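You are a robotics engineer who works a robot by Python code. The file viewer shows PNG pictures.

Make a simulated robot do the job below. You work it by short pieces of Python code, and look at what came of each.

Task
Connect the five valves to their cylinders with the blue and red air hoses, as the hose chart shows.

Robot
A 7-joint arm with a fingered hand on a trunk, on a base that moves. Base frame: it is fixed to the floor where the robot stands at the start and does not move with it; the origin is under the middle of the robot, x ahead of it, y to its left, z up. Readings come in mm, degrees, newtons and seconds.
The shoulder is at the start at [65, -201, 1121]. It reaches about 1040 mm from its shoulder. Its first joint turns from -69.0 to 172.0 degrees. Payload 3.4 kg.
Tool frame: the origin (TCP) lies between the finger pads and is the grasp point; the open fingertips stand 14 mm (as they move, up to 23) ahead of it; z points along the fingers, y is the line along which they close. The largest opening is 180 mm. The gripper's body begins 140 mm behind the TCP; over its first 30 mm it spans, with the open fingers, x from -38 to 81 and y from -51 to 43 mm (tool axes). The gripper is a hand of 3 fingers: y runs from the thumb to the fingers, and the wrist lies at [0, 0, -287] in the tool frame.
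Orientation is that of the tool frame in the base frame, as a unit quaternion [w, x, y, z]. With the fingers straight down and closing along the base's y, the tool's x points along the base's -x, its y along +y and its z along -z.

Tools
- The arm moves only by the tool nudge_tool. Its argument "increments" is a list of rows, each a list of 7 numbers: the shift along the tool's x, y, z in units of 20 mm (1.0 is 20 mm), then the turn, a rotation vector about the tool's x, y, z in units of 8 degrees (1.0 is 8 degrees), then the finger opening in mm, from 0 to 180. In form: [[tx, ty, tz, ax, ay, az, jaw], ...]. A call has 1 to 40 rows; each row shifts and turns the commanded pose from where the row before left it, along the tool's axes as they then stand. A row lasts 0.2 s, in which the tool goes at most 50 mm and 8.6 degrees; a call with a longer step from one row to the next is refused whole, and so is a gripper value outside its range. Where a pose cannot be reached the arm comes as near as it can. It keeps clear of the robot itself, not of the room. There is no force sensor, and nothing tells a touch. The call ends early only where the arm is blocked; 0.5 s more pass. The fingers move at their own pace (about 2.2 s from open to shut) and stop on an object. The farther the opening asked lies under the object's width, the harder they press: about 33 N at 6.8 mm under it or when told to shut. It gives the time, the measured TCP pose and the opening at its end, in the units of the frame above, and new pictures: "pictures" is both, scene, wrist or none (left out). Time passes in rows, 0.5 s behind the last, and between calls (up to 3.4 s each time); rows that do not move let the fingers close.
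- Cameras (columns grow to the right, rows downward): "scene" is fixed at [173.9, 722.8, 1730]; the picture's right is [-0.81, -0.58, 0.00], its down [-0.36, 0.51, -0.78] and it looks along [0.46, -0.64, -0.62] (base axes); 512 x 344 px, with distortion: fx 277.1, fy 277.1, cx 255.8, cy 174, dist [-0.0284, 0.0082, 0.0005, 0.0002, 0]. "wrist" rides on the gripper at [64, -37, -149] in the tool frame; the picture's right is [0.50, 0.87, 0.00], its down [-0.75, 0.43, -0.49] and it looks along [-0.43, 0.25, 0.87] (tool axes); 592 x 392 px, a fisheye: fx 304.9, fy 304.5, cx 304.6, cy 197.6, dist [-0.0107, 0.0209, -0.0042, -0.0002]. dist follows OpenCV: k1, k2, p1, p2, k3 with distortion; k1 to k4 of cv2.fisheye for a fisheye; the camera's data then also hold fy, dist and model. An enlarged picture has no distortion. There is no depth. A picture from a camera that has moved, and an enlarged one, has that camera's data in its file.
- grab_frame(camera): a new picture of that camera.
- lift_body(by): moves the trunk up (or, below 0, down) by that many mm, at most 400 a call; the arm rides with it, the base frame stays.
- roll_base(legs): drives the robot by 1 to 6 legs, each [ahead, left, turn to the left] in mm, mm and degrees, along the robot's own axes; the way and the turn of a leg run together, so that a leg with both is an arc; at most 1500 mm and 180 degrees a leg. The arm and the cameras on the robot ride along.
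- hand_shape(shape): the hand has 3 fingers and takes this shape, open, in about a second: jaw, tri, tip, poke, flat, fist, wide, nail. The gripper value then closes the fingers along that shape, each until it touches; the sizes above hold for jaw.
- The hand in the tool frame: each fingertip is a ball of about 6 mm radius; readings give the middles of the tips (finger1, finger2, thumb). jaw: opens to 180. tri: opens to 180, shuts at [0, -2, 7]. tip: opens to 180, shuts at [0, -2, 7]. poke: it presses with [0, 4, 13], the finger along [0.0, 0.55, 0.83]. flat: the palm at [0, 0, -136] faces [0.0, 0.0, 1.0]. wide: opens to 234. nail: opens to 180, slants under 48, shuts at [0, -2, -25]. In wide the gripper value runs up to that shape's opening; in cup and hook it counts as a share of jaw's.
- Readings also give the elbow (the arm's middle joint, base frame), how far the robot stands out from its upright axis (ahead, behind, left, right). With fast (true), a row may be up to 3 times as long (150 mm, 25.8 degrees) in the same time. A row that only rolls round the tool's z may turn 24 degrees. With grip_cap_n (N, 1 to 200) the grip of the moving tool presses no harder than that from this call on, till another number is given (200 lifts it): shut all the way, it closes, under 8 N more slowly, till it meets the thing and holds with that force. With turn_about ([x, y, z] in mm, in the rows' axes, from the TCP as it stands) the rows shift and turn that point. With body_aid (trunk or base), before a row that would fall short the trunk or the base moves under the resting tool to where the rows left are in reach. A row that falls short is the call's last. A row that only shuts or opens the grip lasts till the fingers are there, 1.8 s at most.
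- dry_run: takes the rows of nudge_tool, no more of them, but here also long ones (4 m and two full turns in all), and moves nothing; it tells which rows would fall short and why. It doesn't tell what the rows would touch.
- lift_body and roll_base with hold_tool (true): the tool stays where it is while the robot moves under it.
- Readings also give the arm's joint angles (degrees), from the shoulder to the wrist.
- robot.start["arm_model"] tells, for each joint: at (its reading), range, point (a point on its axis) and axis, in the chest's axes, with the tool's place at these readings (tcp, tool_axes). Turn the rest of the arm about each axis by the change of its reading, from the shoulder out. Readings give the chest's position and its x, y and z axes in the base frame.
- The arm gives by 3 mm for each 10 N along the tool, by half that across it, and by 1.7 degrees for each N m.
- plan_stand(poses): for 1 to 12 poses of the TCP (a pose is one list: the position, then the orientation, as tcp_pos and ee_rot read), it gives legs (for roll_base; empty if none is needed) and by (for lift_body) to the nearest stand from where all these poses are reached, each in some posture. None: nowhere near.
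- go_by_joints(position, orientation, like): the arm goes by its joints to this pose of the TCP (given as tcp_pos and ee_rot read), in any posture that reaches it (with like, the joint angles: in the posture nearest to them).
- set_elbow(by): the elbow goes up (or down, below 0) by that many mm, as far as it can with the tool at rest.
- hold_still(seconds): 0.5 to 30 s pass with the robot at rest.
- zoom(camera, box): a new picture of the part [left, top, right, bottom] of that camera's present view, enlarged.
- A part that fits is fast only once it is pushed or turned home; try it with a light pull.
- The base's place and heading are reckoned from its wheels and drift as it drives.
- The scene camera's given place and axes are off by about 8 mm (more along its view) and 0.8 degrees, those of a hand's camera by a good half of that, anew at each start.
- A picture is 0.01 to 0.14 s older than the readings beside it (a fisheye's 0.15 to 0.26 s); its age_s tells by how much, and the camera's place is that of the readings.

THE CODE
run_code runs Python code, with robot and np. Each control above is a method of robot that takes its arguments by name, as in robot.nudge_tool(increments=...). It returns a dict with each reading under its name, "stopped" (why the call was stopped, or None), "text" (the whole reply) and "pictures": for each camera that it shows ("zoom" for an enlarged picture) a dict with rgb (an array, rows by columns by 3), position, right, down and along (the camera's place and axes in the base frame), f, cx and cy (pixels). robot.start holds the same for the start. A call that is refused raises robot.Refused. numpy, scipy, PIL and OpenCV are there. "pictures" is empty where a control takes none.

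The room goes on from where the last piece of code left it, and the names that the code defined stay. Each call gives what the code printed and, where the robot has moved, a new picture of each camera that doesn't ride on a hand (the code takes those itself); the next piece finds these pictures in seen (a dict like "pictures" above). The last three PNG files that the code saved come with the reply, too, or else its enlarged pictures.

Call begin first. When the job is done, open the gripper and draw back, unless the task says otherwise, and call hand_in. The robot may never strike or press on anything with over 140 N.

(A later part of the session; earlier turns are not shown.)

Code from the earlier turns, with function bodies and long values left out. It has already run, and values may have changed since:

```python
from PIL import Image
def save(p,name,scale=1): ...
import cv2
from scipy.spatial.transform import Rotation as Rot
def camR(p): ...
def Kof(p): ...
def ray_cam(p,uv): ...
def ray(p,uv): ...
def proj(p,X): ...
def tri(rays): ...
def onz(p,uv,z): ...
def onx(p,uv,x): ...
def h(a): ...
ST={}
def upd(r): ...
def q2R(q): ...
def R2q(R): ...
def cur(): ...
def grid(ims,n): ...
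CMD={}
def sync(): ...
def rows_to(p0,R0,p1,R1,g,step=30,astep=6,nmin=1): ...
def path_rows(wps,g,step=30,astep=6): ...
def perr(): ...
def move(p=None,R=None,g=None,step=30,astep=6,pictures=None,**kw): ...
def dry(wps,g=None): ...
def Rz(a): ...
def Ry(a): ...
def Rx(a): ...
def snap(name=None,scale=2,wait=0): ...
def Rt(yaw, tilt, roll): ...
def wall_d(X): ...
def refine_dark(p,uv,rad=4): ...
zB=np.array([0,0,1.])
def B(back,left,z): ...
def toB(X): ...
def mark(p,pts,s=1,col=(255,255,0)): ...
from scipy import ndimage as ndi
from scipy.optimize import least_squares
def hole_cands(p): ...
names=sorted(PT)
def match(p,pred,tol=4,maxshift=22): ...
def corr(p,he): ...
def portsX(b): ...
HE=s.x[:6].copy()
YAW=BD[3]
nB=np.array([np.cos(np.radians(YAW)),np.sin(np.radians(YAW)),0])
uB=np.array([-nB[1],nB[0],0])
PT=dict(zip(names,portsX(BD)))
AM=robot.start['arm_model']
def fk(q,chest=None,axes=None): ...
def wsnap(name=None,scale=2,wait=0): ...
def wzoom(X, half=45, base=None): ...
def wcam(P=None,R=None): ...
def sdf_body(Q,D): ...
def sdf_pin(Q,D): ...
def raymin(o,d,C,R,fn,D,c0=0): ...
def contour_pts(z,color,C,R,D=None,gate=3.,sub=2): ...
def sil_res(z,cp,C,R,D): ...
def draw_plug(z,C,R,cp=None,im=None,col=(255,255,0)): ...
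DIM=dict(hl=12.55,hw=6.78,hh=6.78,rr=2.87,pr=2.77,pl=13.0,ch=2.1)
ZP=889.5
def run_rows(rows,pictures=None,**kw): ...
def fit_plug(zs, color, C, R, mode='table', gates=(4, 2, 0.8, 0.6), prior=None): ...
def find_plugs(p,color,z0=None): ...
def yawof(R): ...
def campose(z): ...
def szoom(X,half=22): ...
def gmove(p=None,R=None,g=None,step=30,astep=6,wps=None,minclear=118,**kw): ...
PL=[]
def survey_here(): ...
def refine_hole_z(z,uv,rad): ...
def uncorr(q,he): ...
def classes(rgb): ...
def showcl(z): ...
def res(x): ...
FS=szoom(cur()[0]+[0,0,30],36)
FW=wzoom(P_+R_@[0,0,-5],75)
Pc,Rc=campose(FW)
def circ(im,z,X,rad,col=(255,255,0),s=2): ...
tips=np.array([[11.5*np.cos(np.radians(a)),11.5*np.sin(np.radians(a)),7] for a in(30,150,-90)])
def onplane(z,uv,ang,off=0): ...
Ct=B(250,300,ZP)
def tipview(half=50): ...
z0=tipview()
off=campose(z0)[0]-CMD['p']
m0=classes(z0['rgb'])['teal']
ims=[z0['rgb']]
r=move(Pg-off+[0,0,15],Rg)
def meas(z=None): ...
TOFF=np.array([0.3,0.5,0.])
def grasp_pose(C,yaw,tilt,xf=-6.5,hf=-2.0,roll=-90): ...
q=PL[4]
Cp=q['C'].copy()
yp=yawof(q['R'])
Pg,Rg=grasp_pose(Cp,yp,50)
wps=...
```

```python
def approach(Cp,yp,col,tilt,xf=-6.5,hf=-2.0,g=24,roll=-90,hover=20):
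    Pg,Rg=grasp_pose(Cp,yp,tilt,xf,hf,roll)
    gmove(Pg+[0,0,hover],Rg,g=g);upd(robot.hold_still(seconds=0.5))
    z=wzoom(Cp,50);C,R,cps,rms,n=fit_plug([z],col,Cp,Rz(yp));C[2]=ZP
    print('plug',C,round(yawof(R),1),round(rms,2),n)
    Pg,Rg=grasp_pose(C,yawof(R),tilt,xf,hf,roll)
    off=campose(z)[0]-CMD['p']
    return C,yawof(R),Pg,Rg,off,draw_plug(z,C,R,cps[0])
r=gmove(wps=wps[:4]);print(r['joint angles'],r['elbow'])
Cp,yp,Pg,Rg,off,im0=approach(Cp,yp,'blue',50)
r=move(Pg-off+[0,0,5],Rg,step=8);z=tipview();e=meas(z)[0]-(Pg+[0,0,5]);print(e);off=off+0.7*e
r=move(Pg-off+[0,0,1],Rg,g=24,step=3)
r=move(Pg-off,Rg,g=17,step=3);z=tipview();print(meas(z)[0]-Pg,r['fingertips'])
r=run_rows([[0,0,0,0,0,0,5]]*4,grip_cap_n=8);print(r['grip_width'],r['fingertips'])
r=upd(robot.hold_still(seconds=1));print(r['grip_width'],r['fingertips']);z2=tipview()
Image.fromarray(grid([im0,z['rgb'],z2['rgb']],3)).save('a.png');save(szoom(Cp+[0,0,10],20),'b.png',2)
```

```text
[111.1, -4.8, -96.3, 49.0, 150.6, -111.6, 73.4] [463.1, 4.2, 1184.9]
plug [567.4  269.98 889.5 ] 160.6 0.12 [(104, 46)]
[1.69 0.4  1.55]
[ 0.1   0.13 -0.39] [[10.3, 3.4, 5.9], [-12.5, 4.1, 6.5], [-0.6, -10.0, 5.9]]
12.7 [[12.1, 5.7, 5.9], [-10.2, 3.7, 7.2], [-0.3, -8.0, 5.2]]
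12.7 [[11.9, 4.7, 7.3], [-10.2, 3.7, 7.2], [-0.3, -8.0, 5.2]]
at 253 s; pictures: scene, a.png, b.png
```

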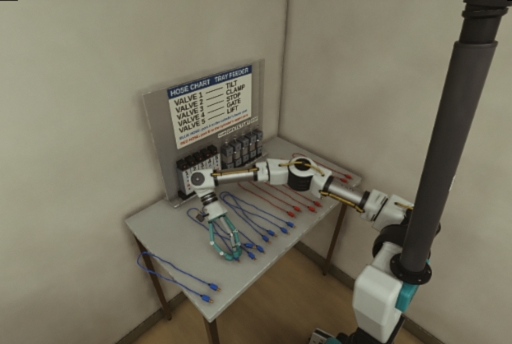

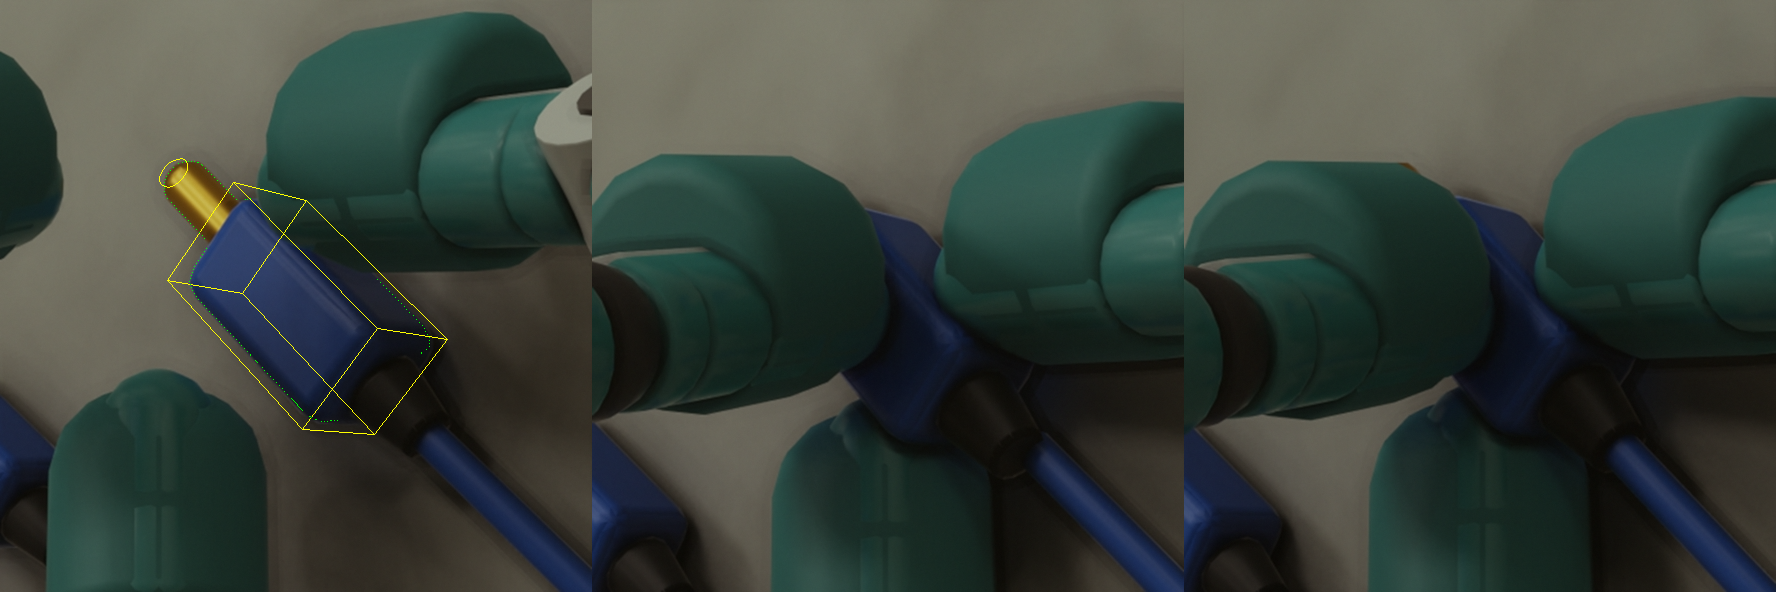

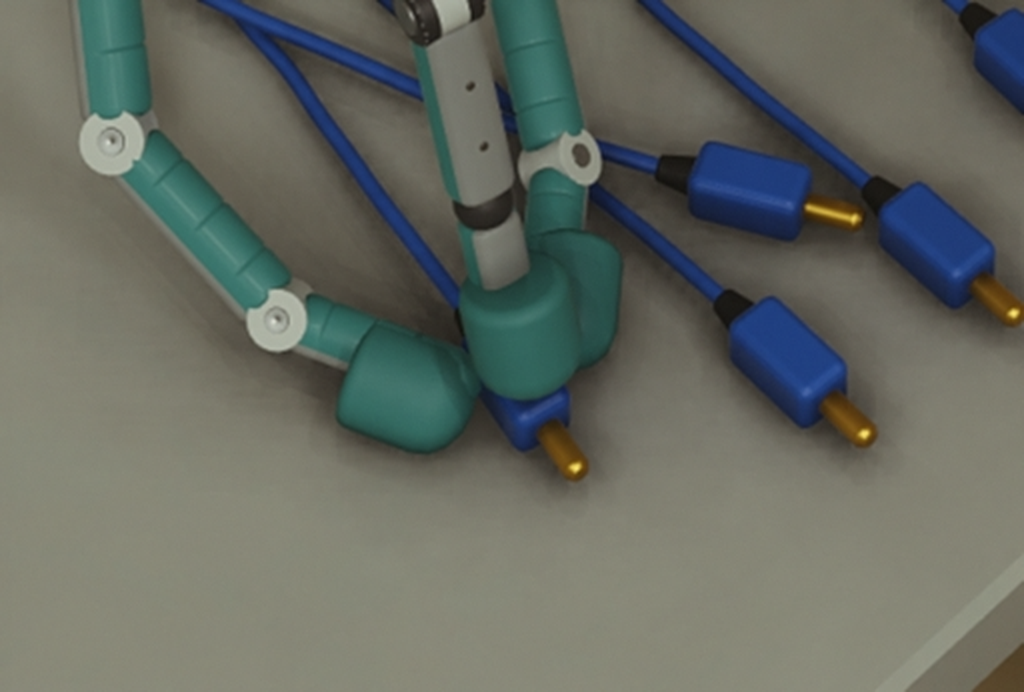

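```python
def fit_held(col,Cin,Rin,show=None,use_scene=True,prior=[3,3,3,10,10,10],gates=(3,1.5,0.8)):
    zw=tipview();P,R=campose(zw);C0=P+R@Cin;R0=R@Rin
    zs=[zw]+([szoom(C0,14)] if use_scene else [])
    C,Rp,cps,rms,n=fit_plug(zs,col,C0,R0,mode='free',prior=prior,gates=gates)
    ims=[draw_plug(z,C,Rp,cp) for z,cp in zip(zs,cps)]
    if show: Image.fromarray(grid(ims,2)).save(show)
    return dict(C=C,R=Rp,Cin=R.T@(C-P),Rin=R.T@Rp,rms=rms,n=n,P=P,Rt=R,ims=ims,zs=zs)
def eul(R): return Rot.from_matrix(R).as_euler('ZYX',degrees=True)
Cin=Rg.T@(Cp-Pg);Rin=Rg.T@Rz(yp);print(Cin)
r=move(CMD['p']+[0,0,30],step=6);ims=[]
for k in range(3):
    F=fit_held('blue',Cin,Rin);Cin,Rin=F['Cin'],F['Rin'];print(ST['grip_width'],ST['fingertips'],Cin,eul(F['R']),round(F['rms'],2),F['n']);ims+=F['ims']
    upd(robot.hold_still(seconds=5))
Image.fromarray(grid(ims[0::2]+ims[1::2],3)).save('a.png')
```

```text
[ 0.3   1.29 10.69]
12.3 [[11.6, 5.8, 7.0], [-10.6, 4.6, 6.9], [-0.4, -7.2, 5.0]] [ 0.67  1.79 13.24] [159.91   1.13  -1.5 ] 0.25 [(82, 0), (25, 24)]
11.9 [[10.5, 5.6, 7.2], [-9.3, 6.3, 7.5], [0.5, -7.2, 6.3]] [ 0.63  2.26 13.42] [159.75   2.44  -0.73] 0.25 [(73, 0), (24, 25)]
12.5 [[10.5, 5.6, 7.2], [-9.3, 6.3, 7.5], [-0.8, -6.8, 4.8]] [ 0.67  2.11 13.25] [159.96   2.07  -0.62] 0.23 [(77, 0), (19, 26)]
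at 270 s; pictures: scene, a.png
```

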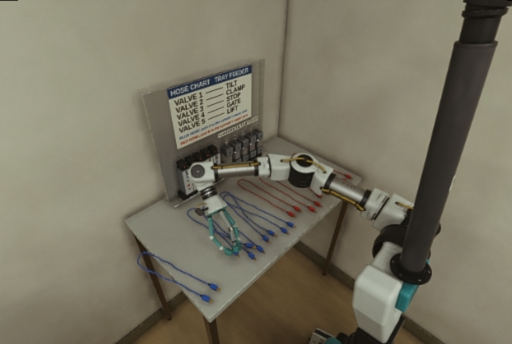

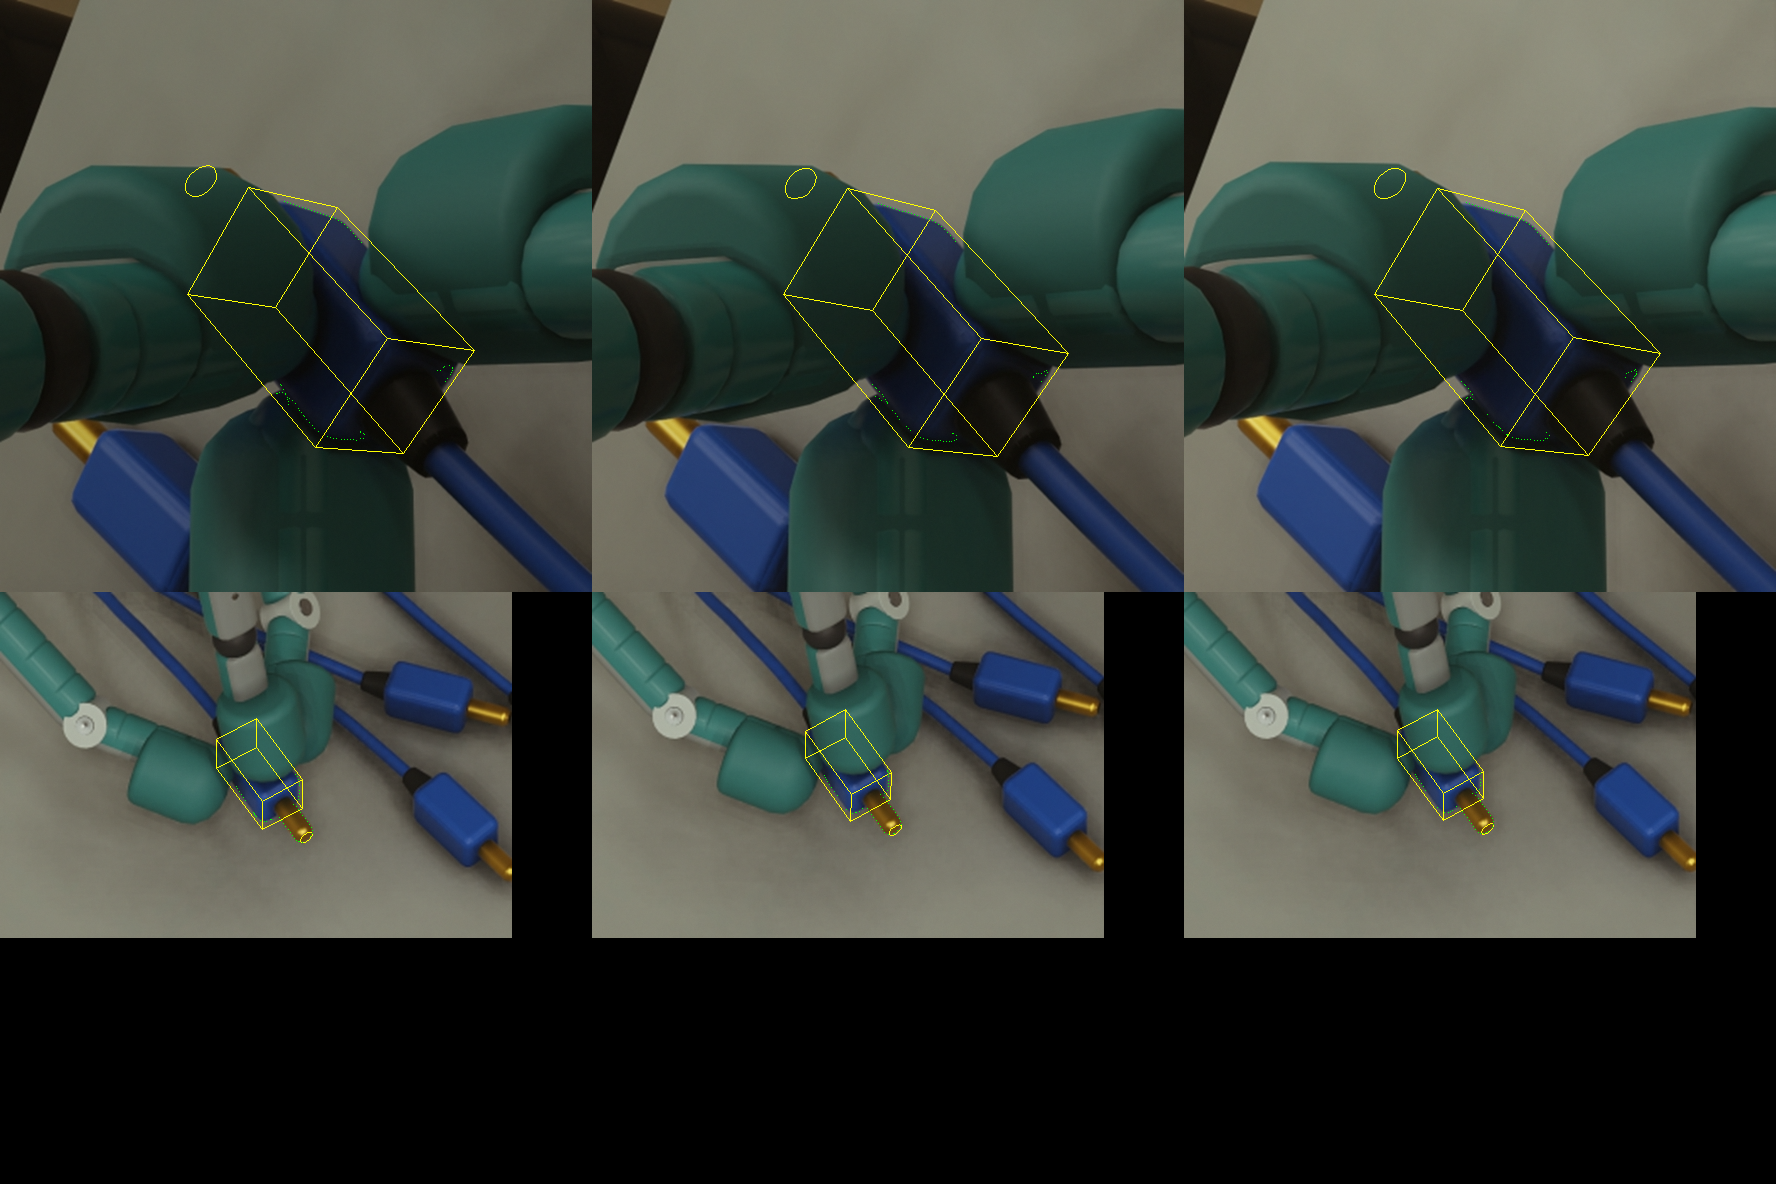

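```python
r=move(CMD['p']-[0,0,29],step=6);r=run_rows([[0,0,0,0,0,0,26]]*3);print(r['grip_width'],r['fingertips'])
r=move(CMD['p']+[0,0,25],step=8);z=wzoom(Cp,50);C,R,cps,rms,n=fit_plug([z],'blue',Cp,Rz(yp));print(C,yawof(R),rms)
r=gmove(wps=[(CMD['p']+[0,0,50],CMD['R']),([560,150,1000],Rt(170,15,-90))])
lo=np.array(AM['range'])[:,0];hi=np.array(AM['range'])[:,1]
def ik_family(P,R,chest=None,axes=None,q0=None,ez=None):
    # postures for fixed values of joint 3
    out=[];q=np.array(ST['joint angles'] if q0 is None else q0,float)
    for j3 in range(-145,-40,10):
        def f(x):
            qq=np.r_[x[:2],j3,x[2:]];p,Rr,_=fk(qq,chest,axes);return np.r_[p-P,np.degrees(Rot.from_matrix(Rr@R.T).as_rotvec())*5]
        idx=[0,1,3,4,5,6];s=least_squares(f,np.clip(q[idx],lo[idx]+1,hi[idx]-1),bounds=(lo[idx],hi[idx]),max_nfev=40)
        if s.cost<0.5:
            qq=np.r_[s.x[:2],j3,s.x[2:]];el=fk(qq,chest,axes)[2][3];out.append((qq,el))
    return out
def fam(label,P,R,**kw):
    F=ik_family(P,R,**kw);print(label,[(int(q[2]),int(wall_d(e)),int(e[2]),int(q[5]),int(q[6])) for q,e in F])
for C,y in (([503,-74,ZP],174),([443,-153,ZP],171),([440,-320,ZP],170),([420,-395,ZP],172)):
    fam(C,*grasp_pose(np.array(C),y,50),q0=[110,10,-95,60,150,-100,70])
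for k in ('1B','5B','CLAMPl','STOPl','STOPu'):
    fam(k,*grasp_pose(PT[k]-nB*45,YAW,50),q0=[120,30,-110,100,50,-60,-70])
```

```text
25.2 [[16.5, 8.9, 6.8], [-15.1, 9.0, 7.2], [-0.1, -20.3, 8.4]]
[567.22 268.82 889.66] 159.09406817820988 0.1363547345871095
[503, -74, 889.5] [(-145, 375, 1261, -105, 24), (-135, 344, 1241, -108, 31), (-125, 318, 1217, -111, 37)]
[443, -153, 889.5] [(-145, 279, 1270, -103, 27), (-135, 250, 1243, -107, 33), (-125, 228, 1215, -111, 39)]
[440, -320, 889.5] [(-145, 230, 1220, -114, 10)]
[420, -395, 889.5] []
1B [(-145, 500, 1328, -39, -62), (-135, 459, 1295, -49, -69), (-125, 429, 1254, -57, -75), (-115, 410, 1209, -65, -81), (-105, 400, 1162, -72, -87), (-95, 398, 1115, -77, -93), (-85, 406, 1068, -83, -100), (-75, 423, 1022, -87, -108), (-65, 449, 980, -90, -116), (-55, 485, 944, -92, -125), (-45, 528, 917, -92, -134)]
5B [(-145, 339, 1313, -41, -68), (-135, 307, 1275, -48, -76), (-125, 285, 1235, -55, -83), (-115, 272, 1194, -61, -88), (-105, 265, 1154, -66, -94), (-95, 264, 1114, -71, -99), (-85, 269, 1074, -76, -105), (-75, 281, 1034, -80, -111), (-65, 301, 993, -85, -117), (-55, 330, 953, -88, -125), (-45, 371, 916, -92, -134)]
CLAMPl [(-145, 267, 1288, -40, -75), (-135, 243, 1251, -46, -83), (-125, 226, 1214, -52, -89), (-115, 216, 1179, -57, -94), (-105, 211, 1144, -62, -99), (-95, 211, 1110, -66, -104), (-85, 215, 1076, -70, -109), (-75, 224, 1041, -74, -114), (-65, 238, 1004, -78, -119), (-55, 261, 966, -82, -126), (-45, 295, 929, -86, -133)]
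STOPl [(-145, 151, 1230, -31, -105), (-135, 140, 1203, -35, -111), (-125, 133, 1179, -40, -115), (-115, 129, 1156, -43, -118), (-105, 127, 1135, -47, -122), (-95, 127, 1114, -50, -125), (-85, 128, 1093, -53, -128), (-75, 131, 1071, -56, -130), (-65, 137, 1048, -59, -134), (-55, 146, 1022, -63, -137), (-45, 159, 994, -67, -141)]
STOPu [(-145, 160, 1272, -35, -117), (-135, 147, 1243, -40, -121), (-125, 139, 1217, -45, -123), (-115, 134, 1193, -49, -126), (-105, 131, 1171, -53, -128), (-95, 131, 1150, -56, -130), (-85, 132, 1129, -59, -132), (-75, 135, 1107, -63, -135), (-65, 140, 1084, -67, -137), (-55, 149, 1059, -71, -140), (-45, 163, 1031, -75, -144)]
at 279 s; pictures: scene, 381_zoom.png
```

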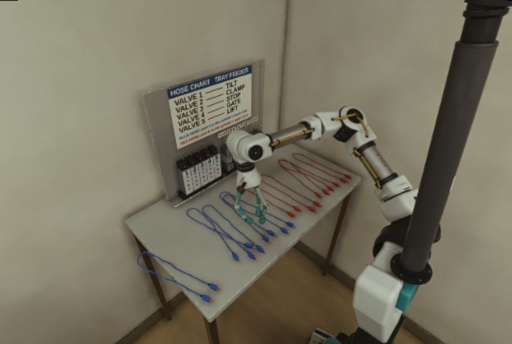

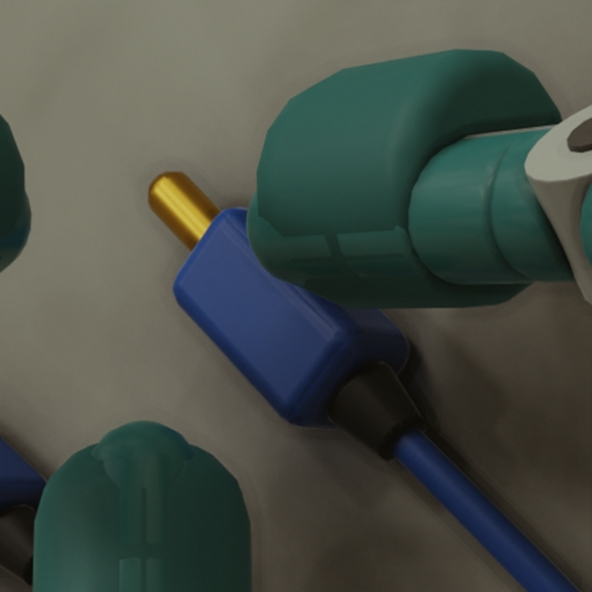

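```python
H={}
def pick(Cp,yp,col,tilt=50,xf=-7,hf=-2.0,cap=8,g=24,roll=-90,lift=30):
    Cp,yp,Pg,Rg,off,im0=approach(np.array(Cp,float),yp,col,tilt,xf,hf,g,roll)
    r=move(Pg-off+[0,0,5],Rg,step=8);z=tipview();e=meas(z)[0]-(Pg+[0,0,5]);off=off+0.6*e
    r=move(Pg-off+[0,0,1.5],Rg,step=3)
    rows=rows_to(CMD['p'],CMD['R'],Pg-off,Rg,17,nmin=1)+[[0,0,0,0,0,0,5]]*4
    r=run_rows(rows,grip_cap_n=cap);z1=tipview();print('closed',meas(z1)[0]-Pg,r['grip_width'],r['fingertips'])
    r=move(CMD['p']+[0,0,lift],step=6)
    Cin=Rg.T@(Cp-Pg)+[0.3,0.5,2.3];Rin=Rg.T@Rz(yp)
    F=fit_held(col,Cin,Rin);print('held',r['grip_width'],r['fingertips'],F['Cin'],eul(F['R']),round(F['rms'],2),F['n'])
    H.update(col=col,Cin=F['Cin'],Rin=F['Rin'],tilt=tilt,roll=roll,yaw=yp)
    Image.fromarray(grid([im0]+F['ims'],3)).save('a.png')
    return F
Cp=np.array([503.5,-74.3,ZP]);yp=174.5;Pg,Rg=grasp_pose(Cp,yp,50)
r=gmove(wps=[([530,-60,1000],Rt(yp,30,-90)),(Pg+[0,0,60],Rg)]);print(r['joint angles'],r['elbow'])
F=pick(Cp,yp,'red')
```

```text
[128.5, 24.1, -128.3, 76.7, 151.2, -114.7, 37.2] [389.2, -183.3, 1260.7]
plug [505.23 -74.76 889.5 ] 174.8 0.08 [(111, 45)]
closed [-1.37  0.06  1.54] 12.6 [[10.3, 3.8, 7.2], [-11.1, 4.9, 7.1], [0.4, -6.1, 5.0]]
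held 11.8 [[10.3, 3.8, 7.2], [-11.1, 4.9, 7.1], [0.4, -6.1, 5.0]] [-0.54  1.99 15.81] [175.02   6.79  -2.4 ] 0.28 [(44, 0), (16, 23)]
at 290 s; pictures: scene, a.png
```

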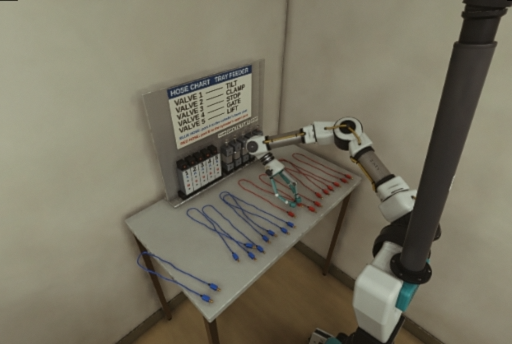

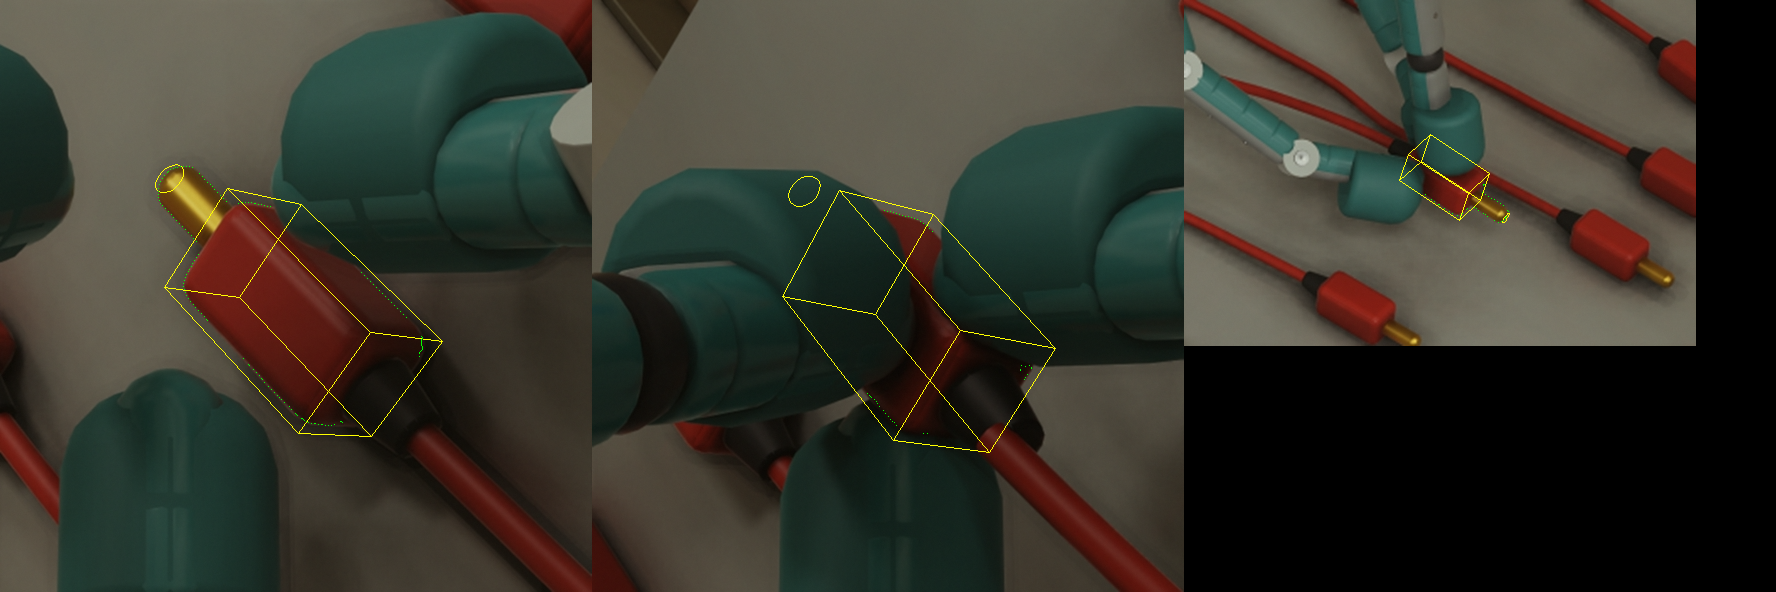

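```python
def stable(name='b.png',box=[150,120,380,275]):
    z=robot.zoom(camera='scene',box=box)['pictures']['zoom'];
    if name: save(z,name,2)
    return z['rgb']
P0=CMD['p'].copy()
wps=[(P0+[20,0,90],Rt(175,35,-90)),([560,-30,1040],Rt(220,30,-90)),([600,20,1040],Rt(265,30,-90)),([660,60,1030],Rt(310,35,-90)),(B(150,120,1000),Rt(YAW,50,-90))]
print(dry(wps)['text']);ims=[]
for w in wps:
    r=gmove(*w,step=20,astep=5);print(r['joint angles'],r['fingertips']);ims.append(stable(None))
Image.fromarray(grid(ims,3)).save('a.png');p=wsnap('b.png')
```

```text
every row is in reach
fingertips at the last pose, as now bent (base frame): [[762.0, 121.0, 993.0], [765.0, 142.0, 992.0], [769.0, 130.0, 1002.0]]
[135.8, 27.4, -124.3, 81.1, 145.7, -109.9, 39.3] [[10.7, 5.9, 7.2], [-10.5, 6.3, 6.9], [0.4, -6.1, 5.0]]
[137.4, 18.4, -117.7, 89.7, 131.8, -108.9, 9.6] [[9.4, 5.4, 6.7], [-10.5, 6.3, 6.9], [-0.1, -6.3, 5.0]]
[139.2, 13.2, -113.5, 99.8, 116.8, -102.2, -21.3] [[9.4, 5.4, 6.7], [-10.8, 4.3, 7.5], [-0.6, -6.6, 6.2]]
[136.9, 16.0, -111.8, 112.7, 93.5, -90.7, -50.7] [[9.4, 5.4, 6.7], [-10.8, 4.3, 7.5], [-0.6, -6.6, 6.2]]
[130.6, 18.3, -121.2, 117.2, 54.9, -67.8, -69.5] [[9.4, 5.4, 6.7], [-10.8, 4.3, 7.5], [-0.6, -6.6, 6.2]]
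at 304 s; pictures: scene, a.png, b.png
```

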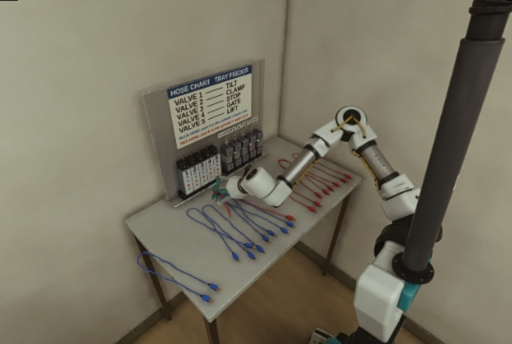

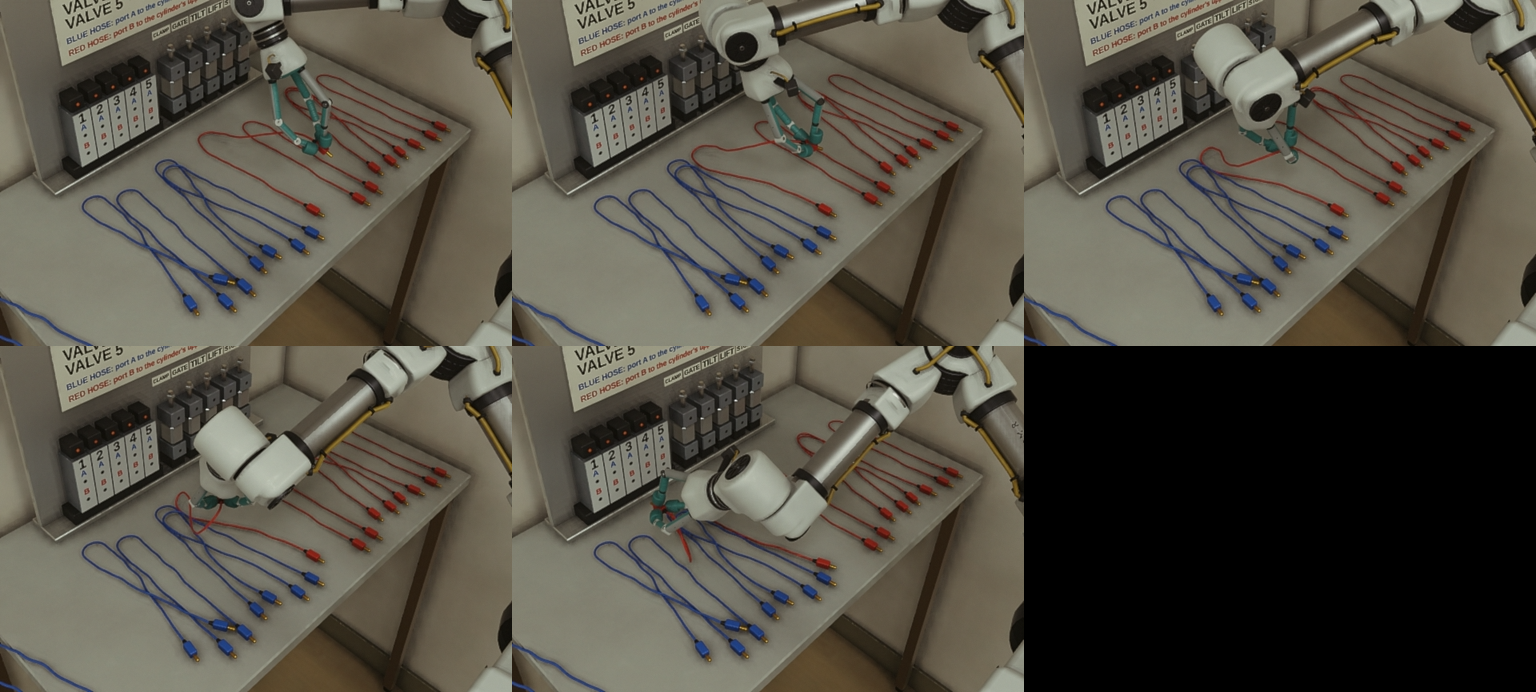

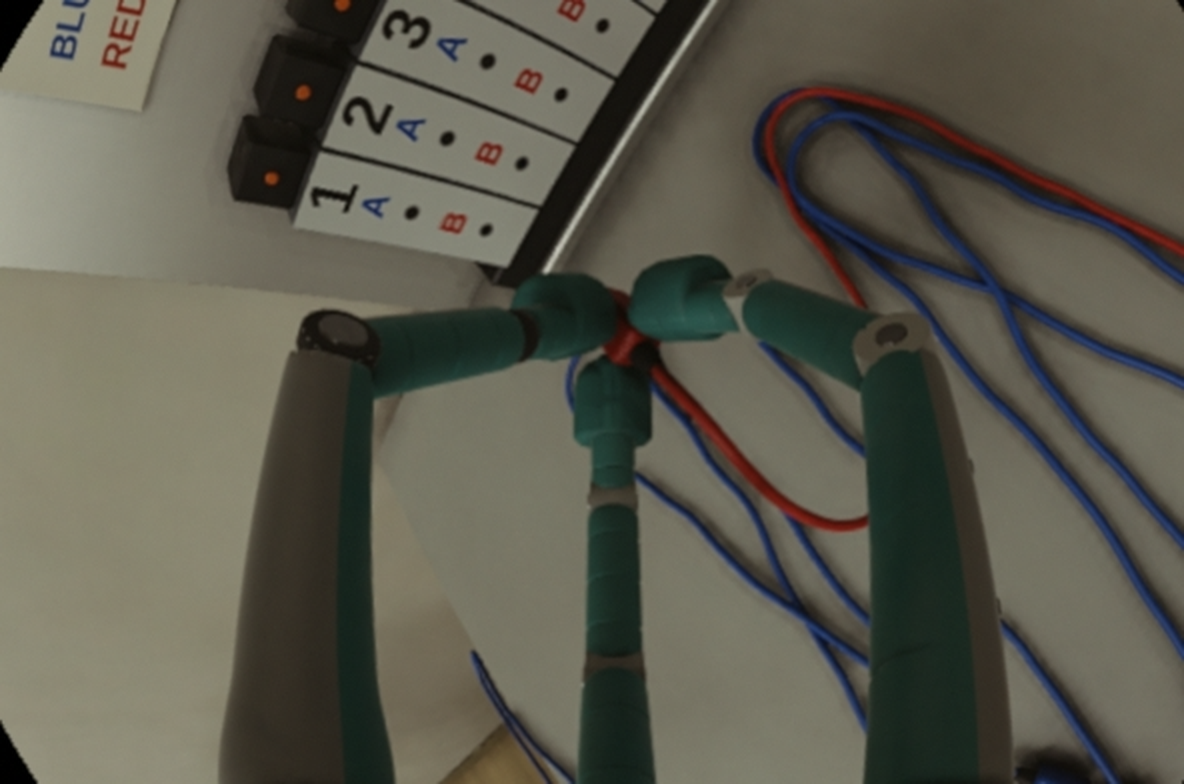

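```python
PP=np.array([PT[n] for n in names]);USED=set()
def locate(verbose=False,maxshift=5):
    p=wsnap();pred=proj(p,PP);vis=[i for i in range(len(names)) if names[i] not in USED and 8<pred[i,0]<584 and 8<pred[i,1]<384 and (PP[i]-p['position'])@p['along']>30]
    Cn=hole_cands(p);m={}
    if len(Cn) and vis:
        D=np.linalg.norm(pred[vis][:,None]-Cn[None],axis=2)
        m={vis[i]:Cn[D[i].argmin()] for i in range(len(vis)) if D[i].min()<maxshift}
    if len(m)<2: 
        p['nh']=len(m);p['d']=np.zeros(6);return p
    idx=list(m);U=np.array([m[i] for i in idx])
    f=lambda x: np.r_[((proj(corr(p,x),PP[idx])-U)/0.15).ravel(),x/np.array([.8,.8,.8,.1,.1,.1])]
    s=least_squares(f,np.zeros(6),loss='soft_l1');q=corr(p,s.x);q['nh']=len(m);q['d']=s.x
    if verbose: print('holes',[names[i] for i in idx],s.x,np.sqrt(np.mean(s.fun[:-6]**2))*.15)
    return q
def setpose(z,p):
    z=dict(z)
    for k in('position','right','down','along'): z[k]=p[k]
    return z
def look(port,show='a.png',verbose=True,prior=[2,2,2,5,5,5],gates=(2.5,1.2,0.7)):
    p=locate(verbose);zw=setpose(tipview(),p);P,R=campose(zw);C0=P+R@H['Cin'];R0=R@H['Rin']
    zs=szoom(C0+R0@[12,0,0],14)
    C,Rp,cps,rms,n=fit_plug([zw,zs],H['col'],C0,R0,mode='free',prior=prior,gates=gates)
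    tip=C+Rp[:,0]*(DIM['hl']+DIM['pl']);e=tip-PT[port];eb=np.array([e@nB,e@uB,e[2]])
    ang=np.degrees([np.arcsin(Rp[:,0]@uB),np.arcsin(Rp[2,0])])
    ims=[draw_plug(z,C,Rp,cp) for z,cp in zip([zw,zs],cps)]
    for im,z in zip(ims,[zw,zs]):
        t=np.linspace(0,2*np.pi,30);uu=proj(z,PT[port]+3.3*(np.outer(np.cos(t),uB)+np.outer(np.sin(t),zB)));cv2.polylines(im,[np.round(uu).astype(np.int32)],True,(0,255,255),1)
    ims[1]=cv2.resize(ims[1],(876,592))
    if show: Image.fromarray(np.hstack(ims)).save(show)
    F=dict(C=C,R=Rp,Cin=R.T@(C-P),Rin=R.T@Rp,rms=rms,n=n,P=P,Rt=R,ims=ims,eb=eb,ang=ang,zs=[zw,zs],p=p)
    if verbose: print('tip in/left/up',eb,'ang left/up',ang,'Cin',F['Cin'],round(rms,2),n,'holes',p['nh'])
    return F
def align_R(Rt_,Rin):
    a=Rt_@Rin[:,0];ax=np.cross(a,nB);s=np.linalg.norm(ax)
    return Rot.from_rotvec(ax/max(s,1e-9)*np.arcsin(s)).as_matrix()@Rt_
def tcp_for(port,depth,R):
    tipin=H['Cin']+H['Rin'][:,0]*(DIM['hl']+DIM['pl'])
    return PT[port]+nB*depth-R@tipin
port='1B';Ri=align_R(Rt(YAW,50,-90),H['Rin'])
r=gmove(wps=[(tcp_for(port,-60,Ri)+[0,0,15],Ri),(tcp_for(port,-15,Ri),Ri)],step=15);upd(robot.hold_still(seconds=0.5))
F=look(port);save(F['p'],'b.png',2)
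```

```text
tip in/left/up [-17.7    0.89  -2.19] ang left/up [-3.   -1.68] Cin [-1.01  2.8  17.54] 0.21 [(40, 0), (12, 7)] holes 1
at 308 s; pictures: scene, a.png, b.png
```

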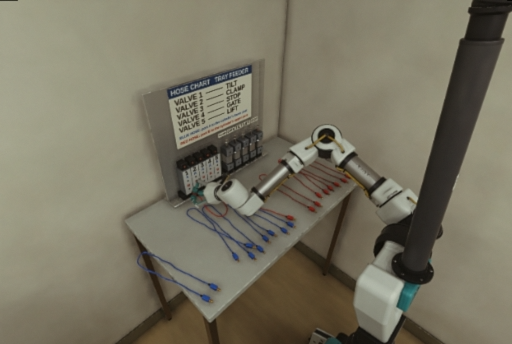

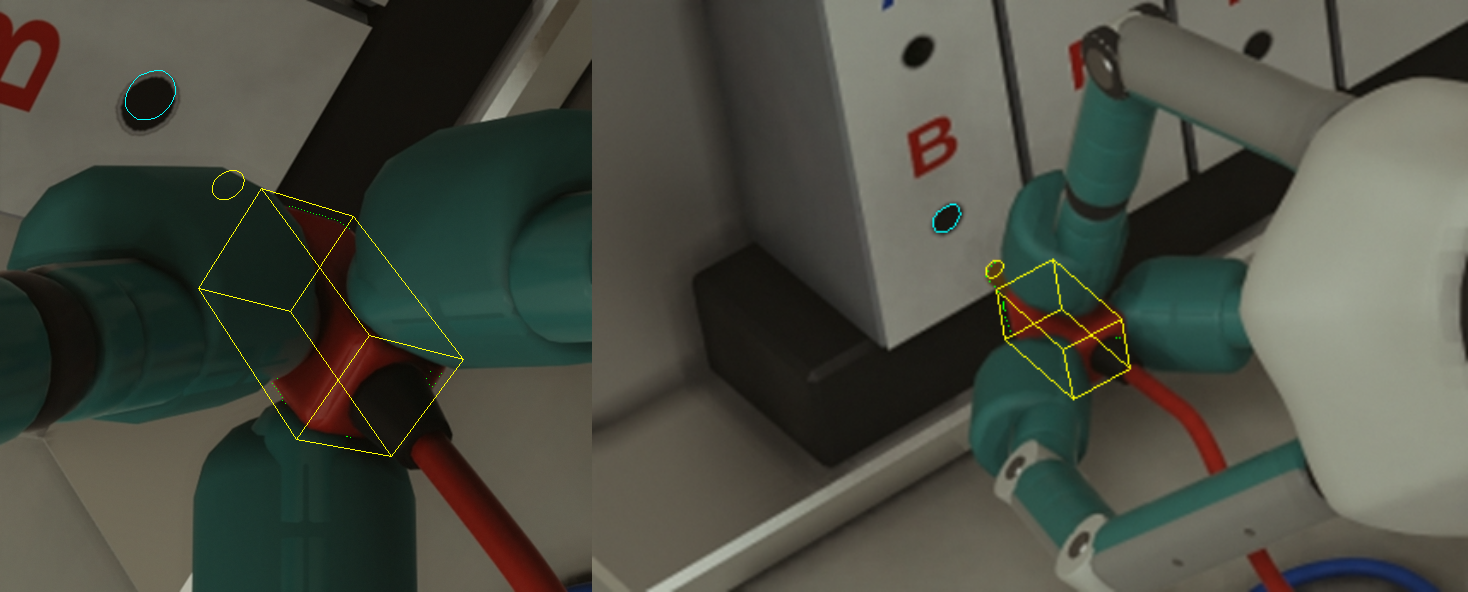

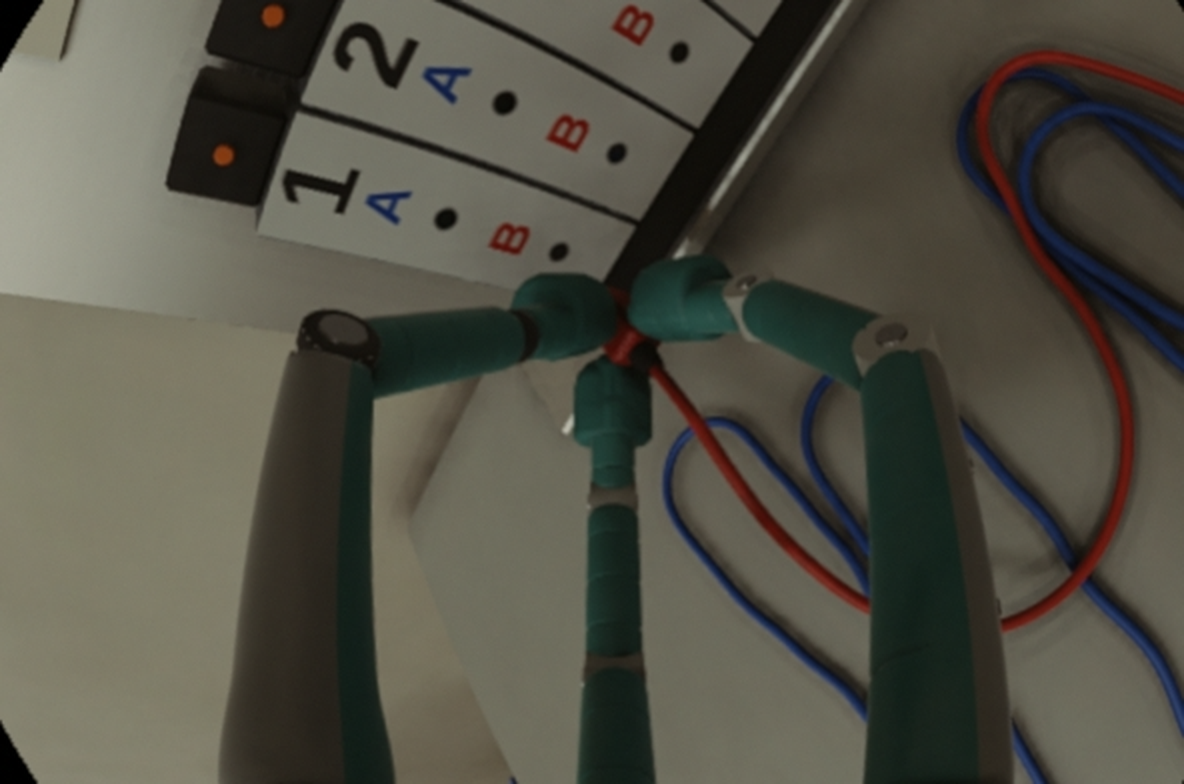

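```python
def hole_cands(p):
    rgb=p['rgb'].astype(float); g=rgb.max(2)
    c=ndi.gaussian_filter(g,1.6)
    out=[]
    mn=(c==ndi.minimum_filter(c,9))
    ys,xs=np.nonzero(mn);c=ndi.gaussian_filter(g,0.8)
    ang=np.linspace(0,2*np.pi,16,endpoint=False)
    for y,x in zip(ys,xs):
        if not(12<x<g.shape[1]-13 and 12<y<g.shape[0]-13): continue
        for rad in (5,7,9,10.5):
            ring=ndi.map_coordinates(c,[y+rad*np.sin(ang),x+rad*np.cos(ang)],order=1)
            m=np.median(ring)
            if c[y,x]<0.55*m and ring.min()>0.75*m and m>35:
                k=int(rad);col=rgb[y-k:y+k+1,x-k:x+k+1].reshape(-1,3)
                if np.max(col[:,1]-col[:,0])<14 and np.max(col[:,2]-col[:,0])<25 and np.max(col[:,0]-col[:,1])<25:
                    out.append(refine_dark(p,(x,y),int(rad)))
                break
    return np.array(out).reshape(-1,2)
def Rn(a): return Rot.from_rotvec(nB*np.radians(a)).as_matrix()
Ri=Rn(20)@align_R(Rt(YAW,50,-90),H['Rin'])
r=gmove(tcp_for(port,-15,Ri),Ri,astep=4);upd(robot.hold_still(seconds=0.5))
F=look(port);print(r['joint angles'])
```

```text
holes ['1A', '1B', '2A', '2B'] [ 0.47  0.21 -1.58 -0.02  0.02 -0.01] 0.0507501251835722
tip in/left/up [-16.55   1.85  -1.95] ang left/up [-1.18 -1.69] Cin [-1.07  2.65 17.81] 0.23 [(40, 0), (5, 13)] holes 4
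[113.9, 19.4, -120.2, 101.5, 30.8, -54.6, -54.0]
at 310 s; pictures: scene, a.png
```

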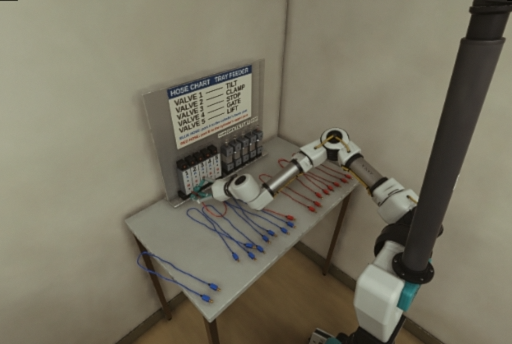

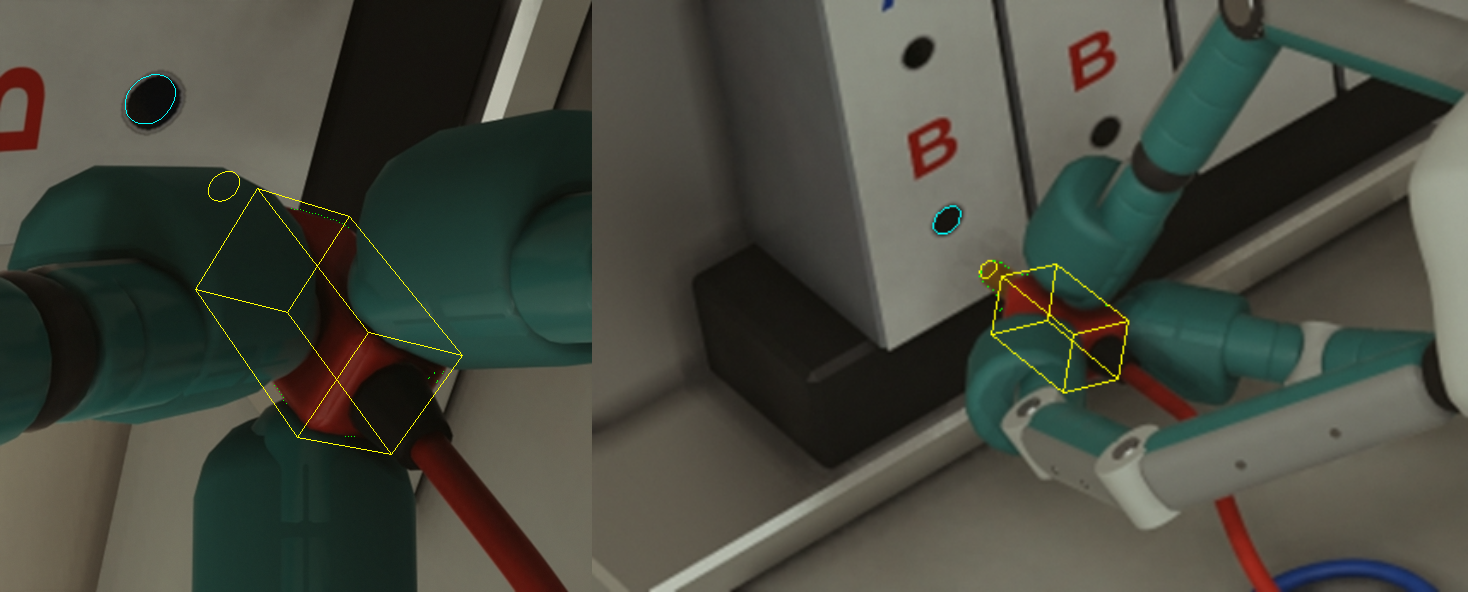

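```python
zw,zs=F['zs'];P,R=campose(zw);print(P-zw['tcp'],ST['fingertips'],CMD['p']-P)
im=cv2.resize(zs['rgb'],None,fx=3,fy=3,interpolation=cv2.INTER_CUBIC);im=np.clip(im*1.5,0,255).astype(np.uint8);im2=im.copy()
for t in np.array(ST['fingertips']): circ(im,zs,P+R@(t+TOFF),5.7,s=3)
Image.fromarray(np.hstack([im[300:850,550:1200],im2[300:850,550:1200]])).save('a.png')
im=cv2.resize(zw['rgb'],None,fx=2,fy=2,interpolation=cv2.INTER_CUBIC);im=np.clip(im*2.,0,255).astype(np.uint8)
for t in np.array(ST['fingertips']): circ(im,zw,P+R@(t+TOFF),5.7,s=2)
Image.fromarray(im[200:1100,200:1100]).save('b.png')
```

```text
[-0.19 -0.48 -0.03] [[9.4, 5.4, 6.7], [-10.8, 4.3, 7.5], [-0.6, -6.6, 6.2]] [ 2.63 -1.69 -0.12]
at 310 s; pictures: a.png, b.png
```

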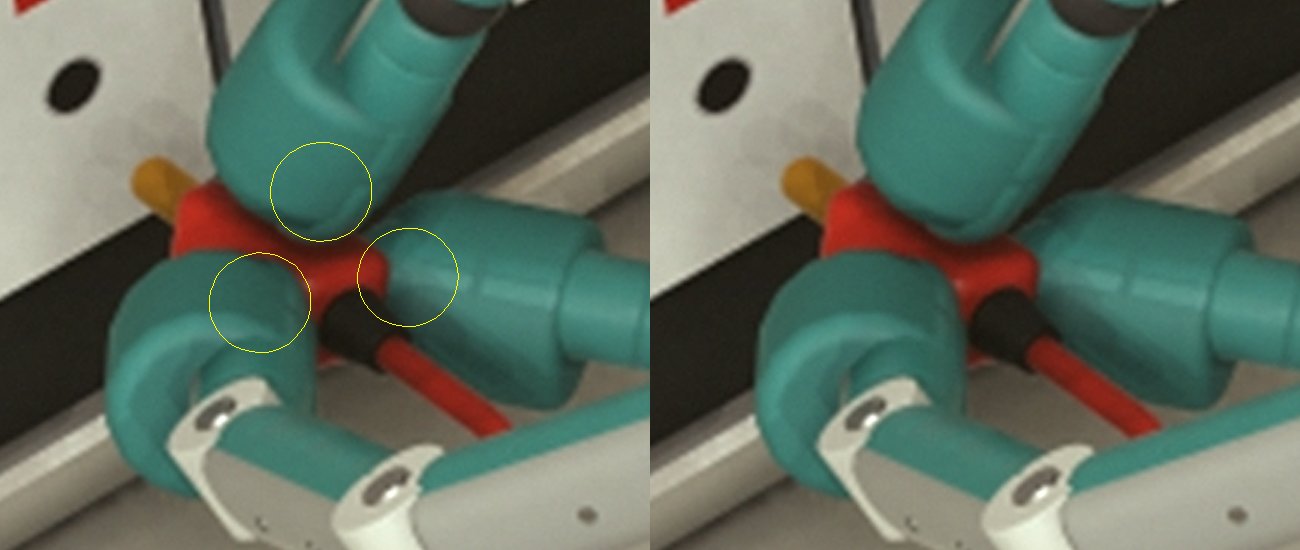

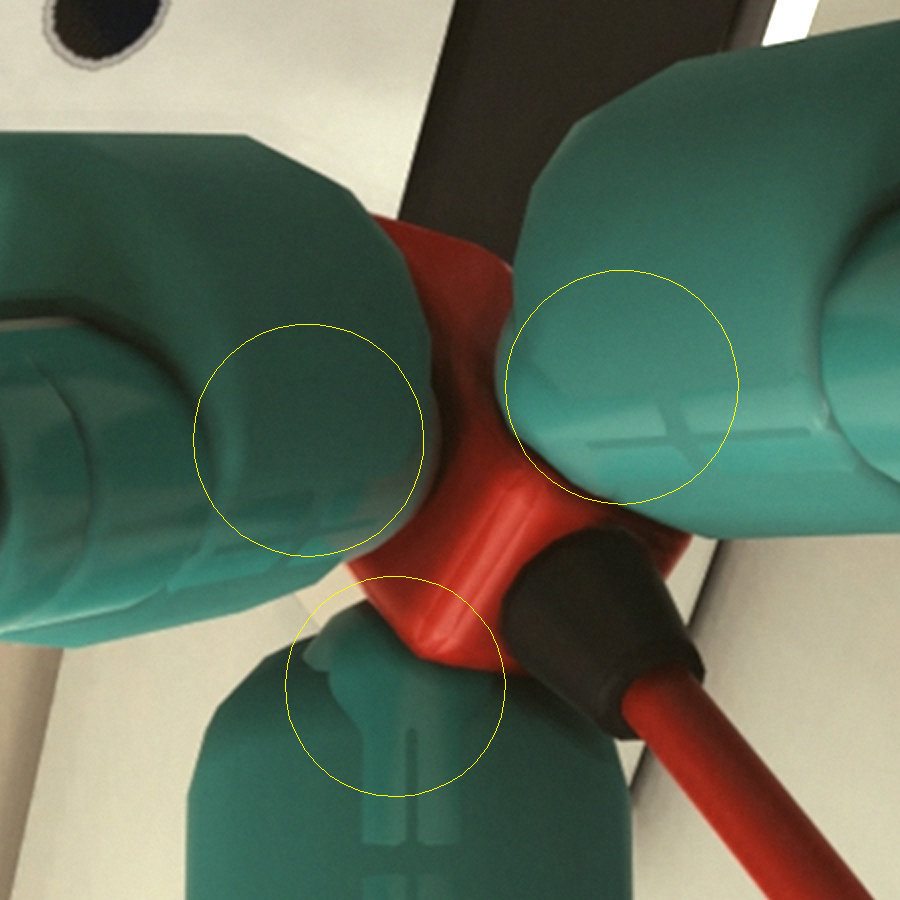

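```python
def bvec(e): return nB*e[0]+uB*e[1]+zB*e[2]
H['Cin'],H['Rin']=F['Cin'],F['Rin']
move(CMD['p']+bvec(np.array([-4,0,0])-F['eb']),step=5);upd(robot.hold_still(seconds=0.5))
F=look(port)
```

```text
holes ['1A', '2A', '2B', '3A', '3B'] [ 0.43 -0.56  0.02  0.01  0.02 -0.12] 0.0598053827397667
tip in/left/up [-3.99 -0.25  1.44] ang left/up [-0.6  -0.87] Cin [-0.96  2.57 17.34] 0.24 [(39, 0), (6, 14)] holes 5
at 311 s; pictures: scene, a.png
```

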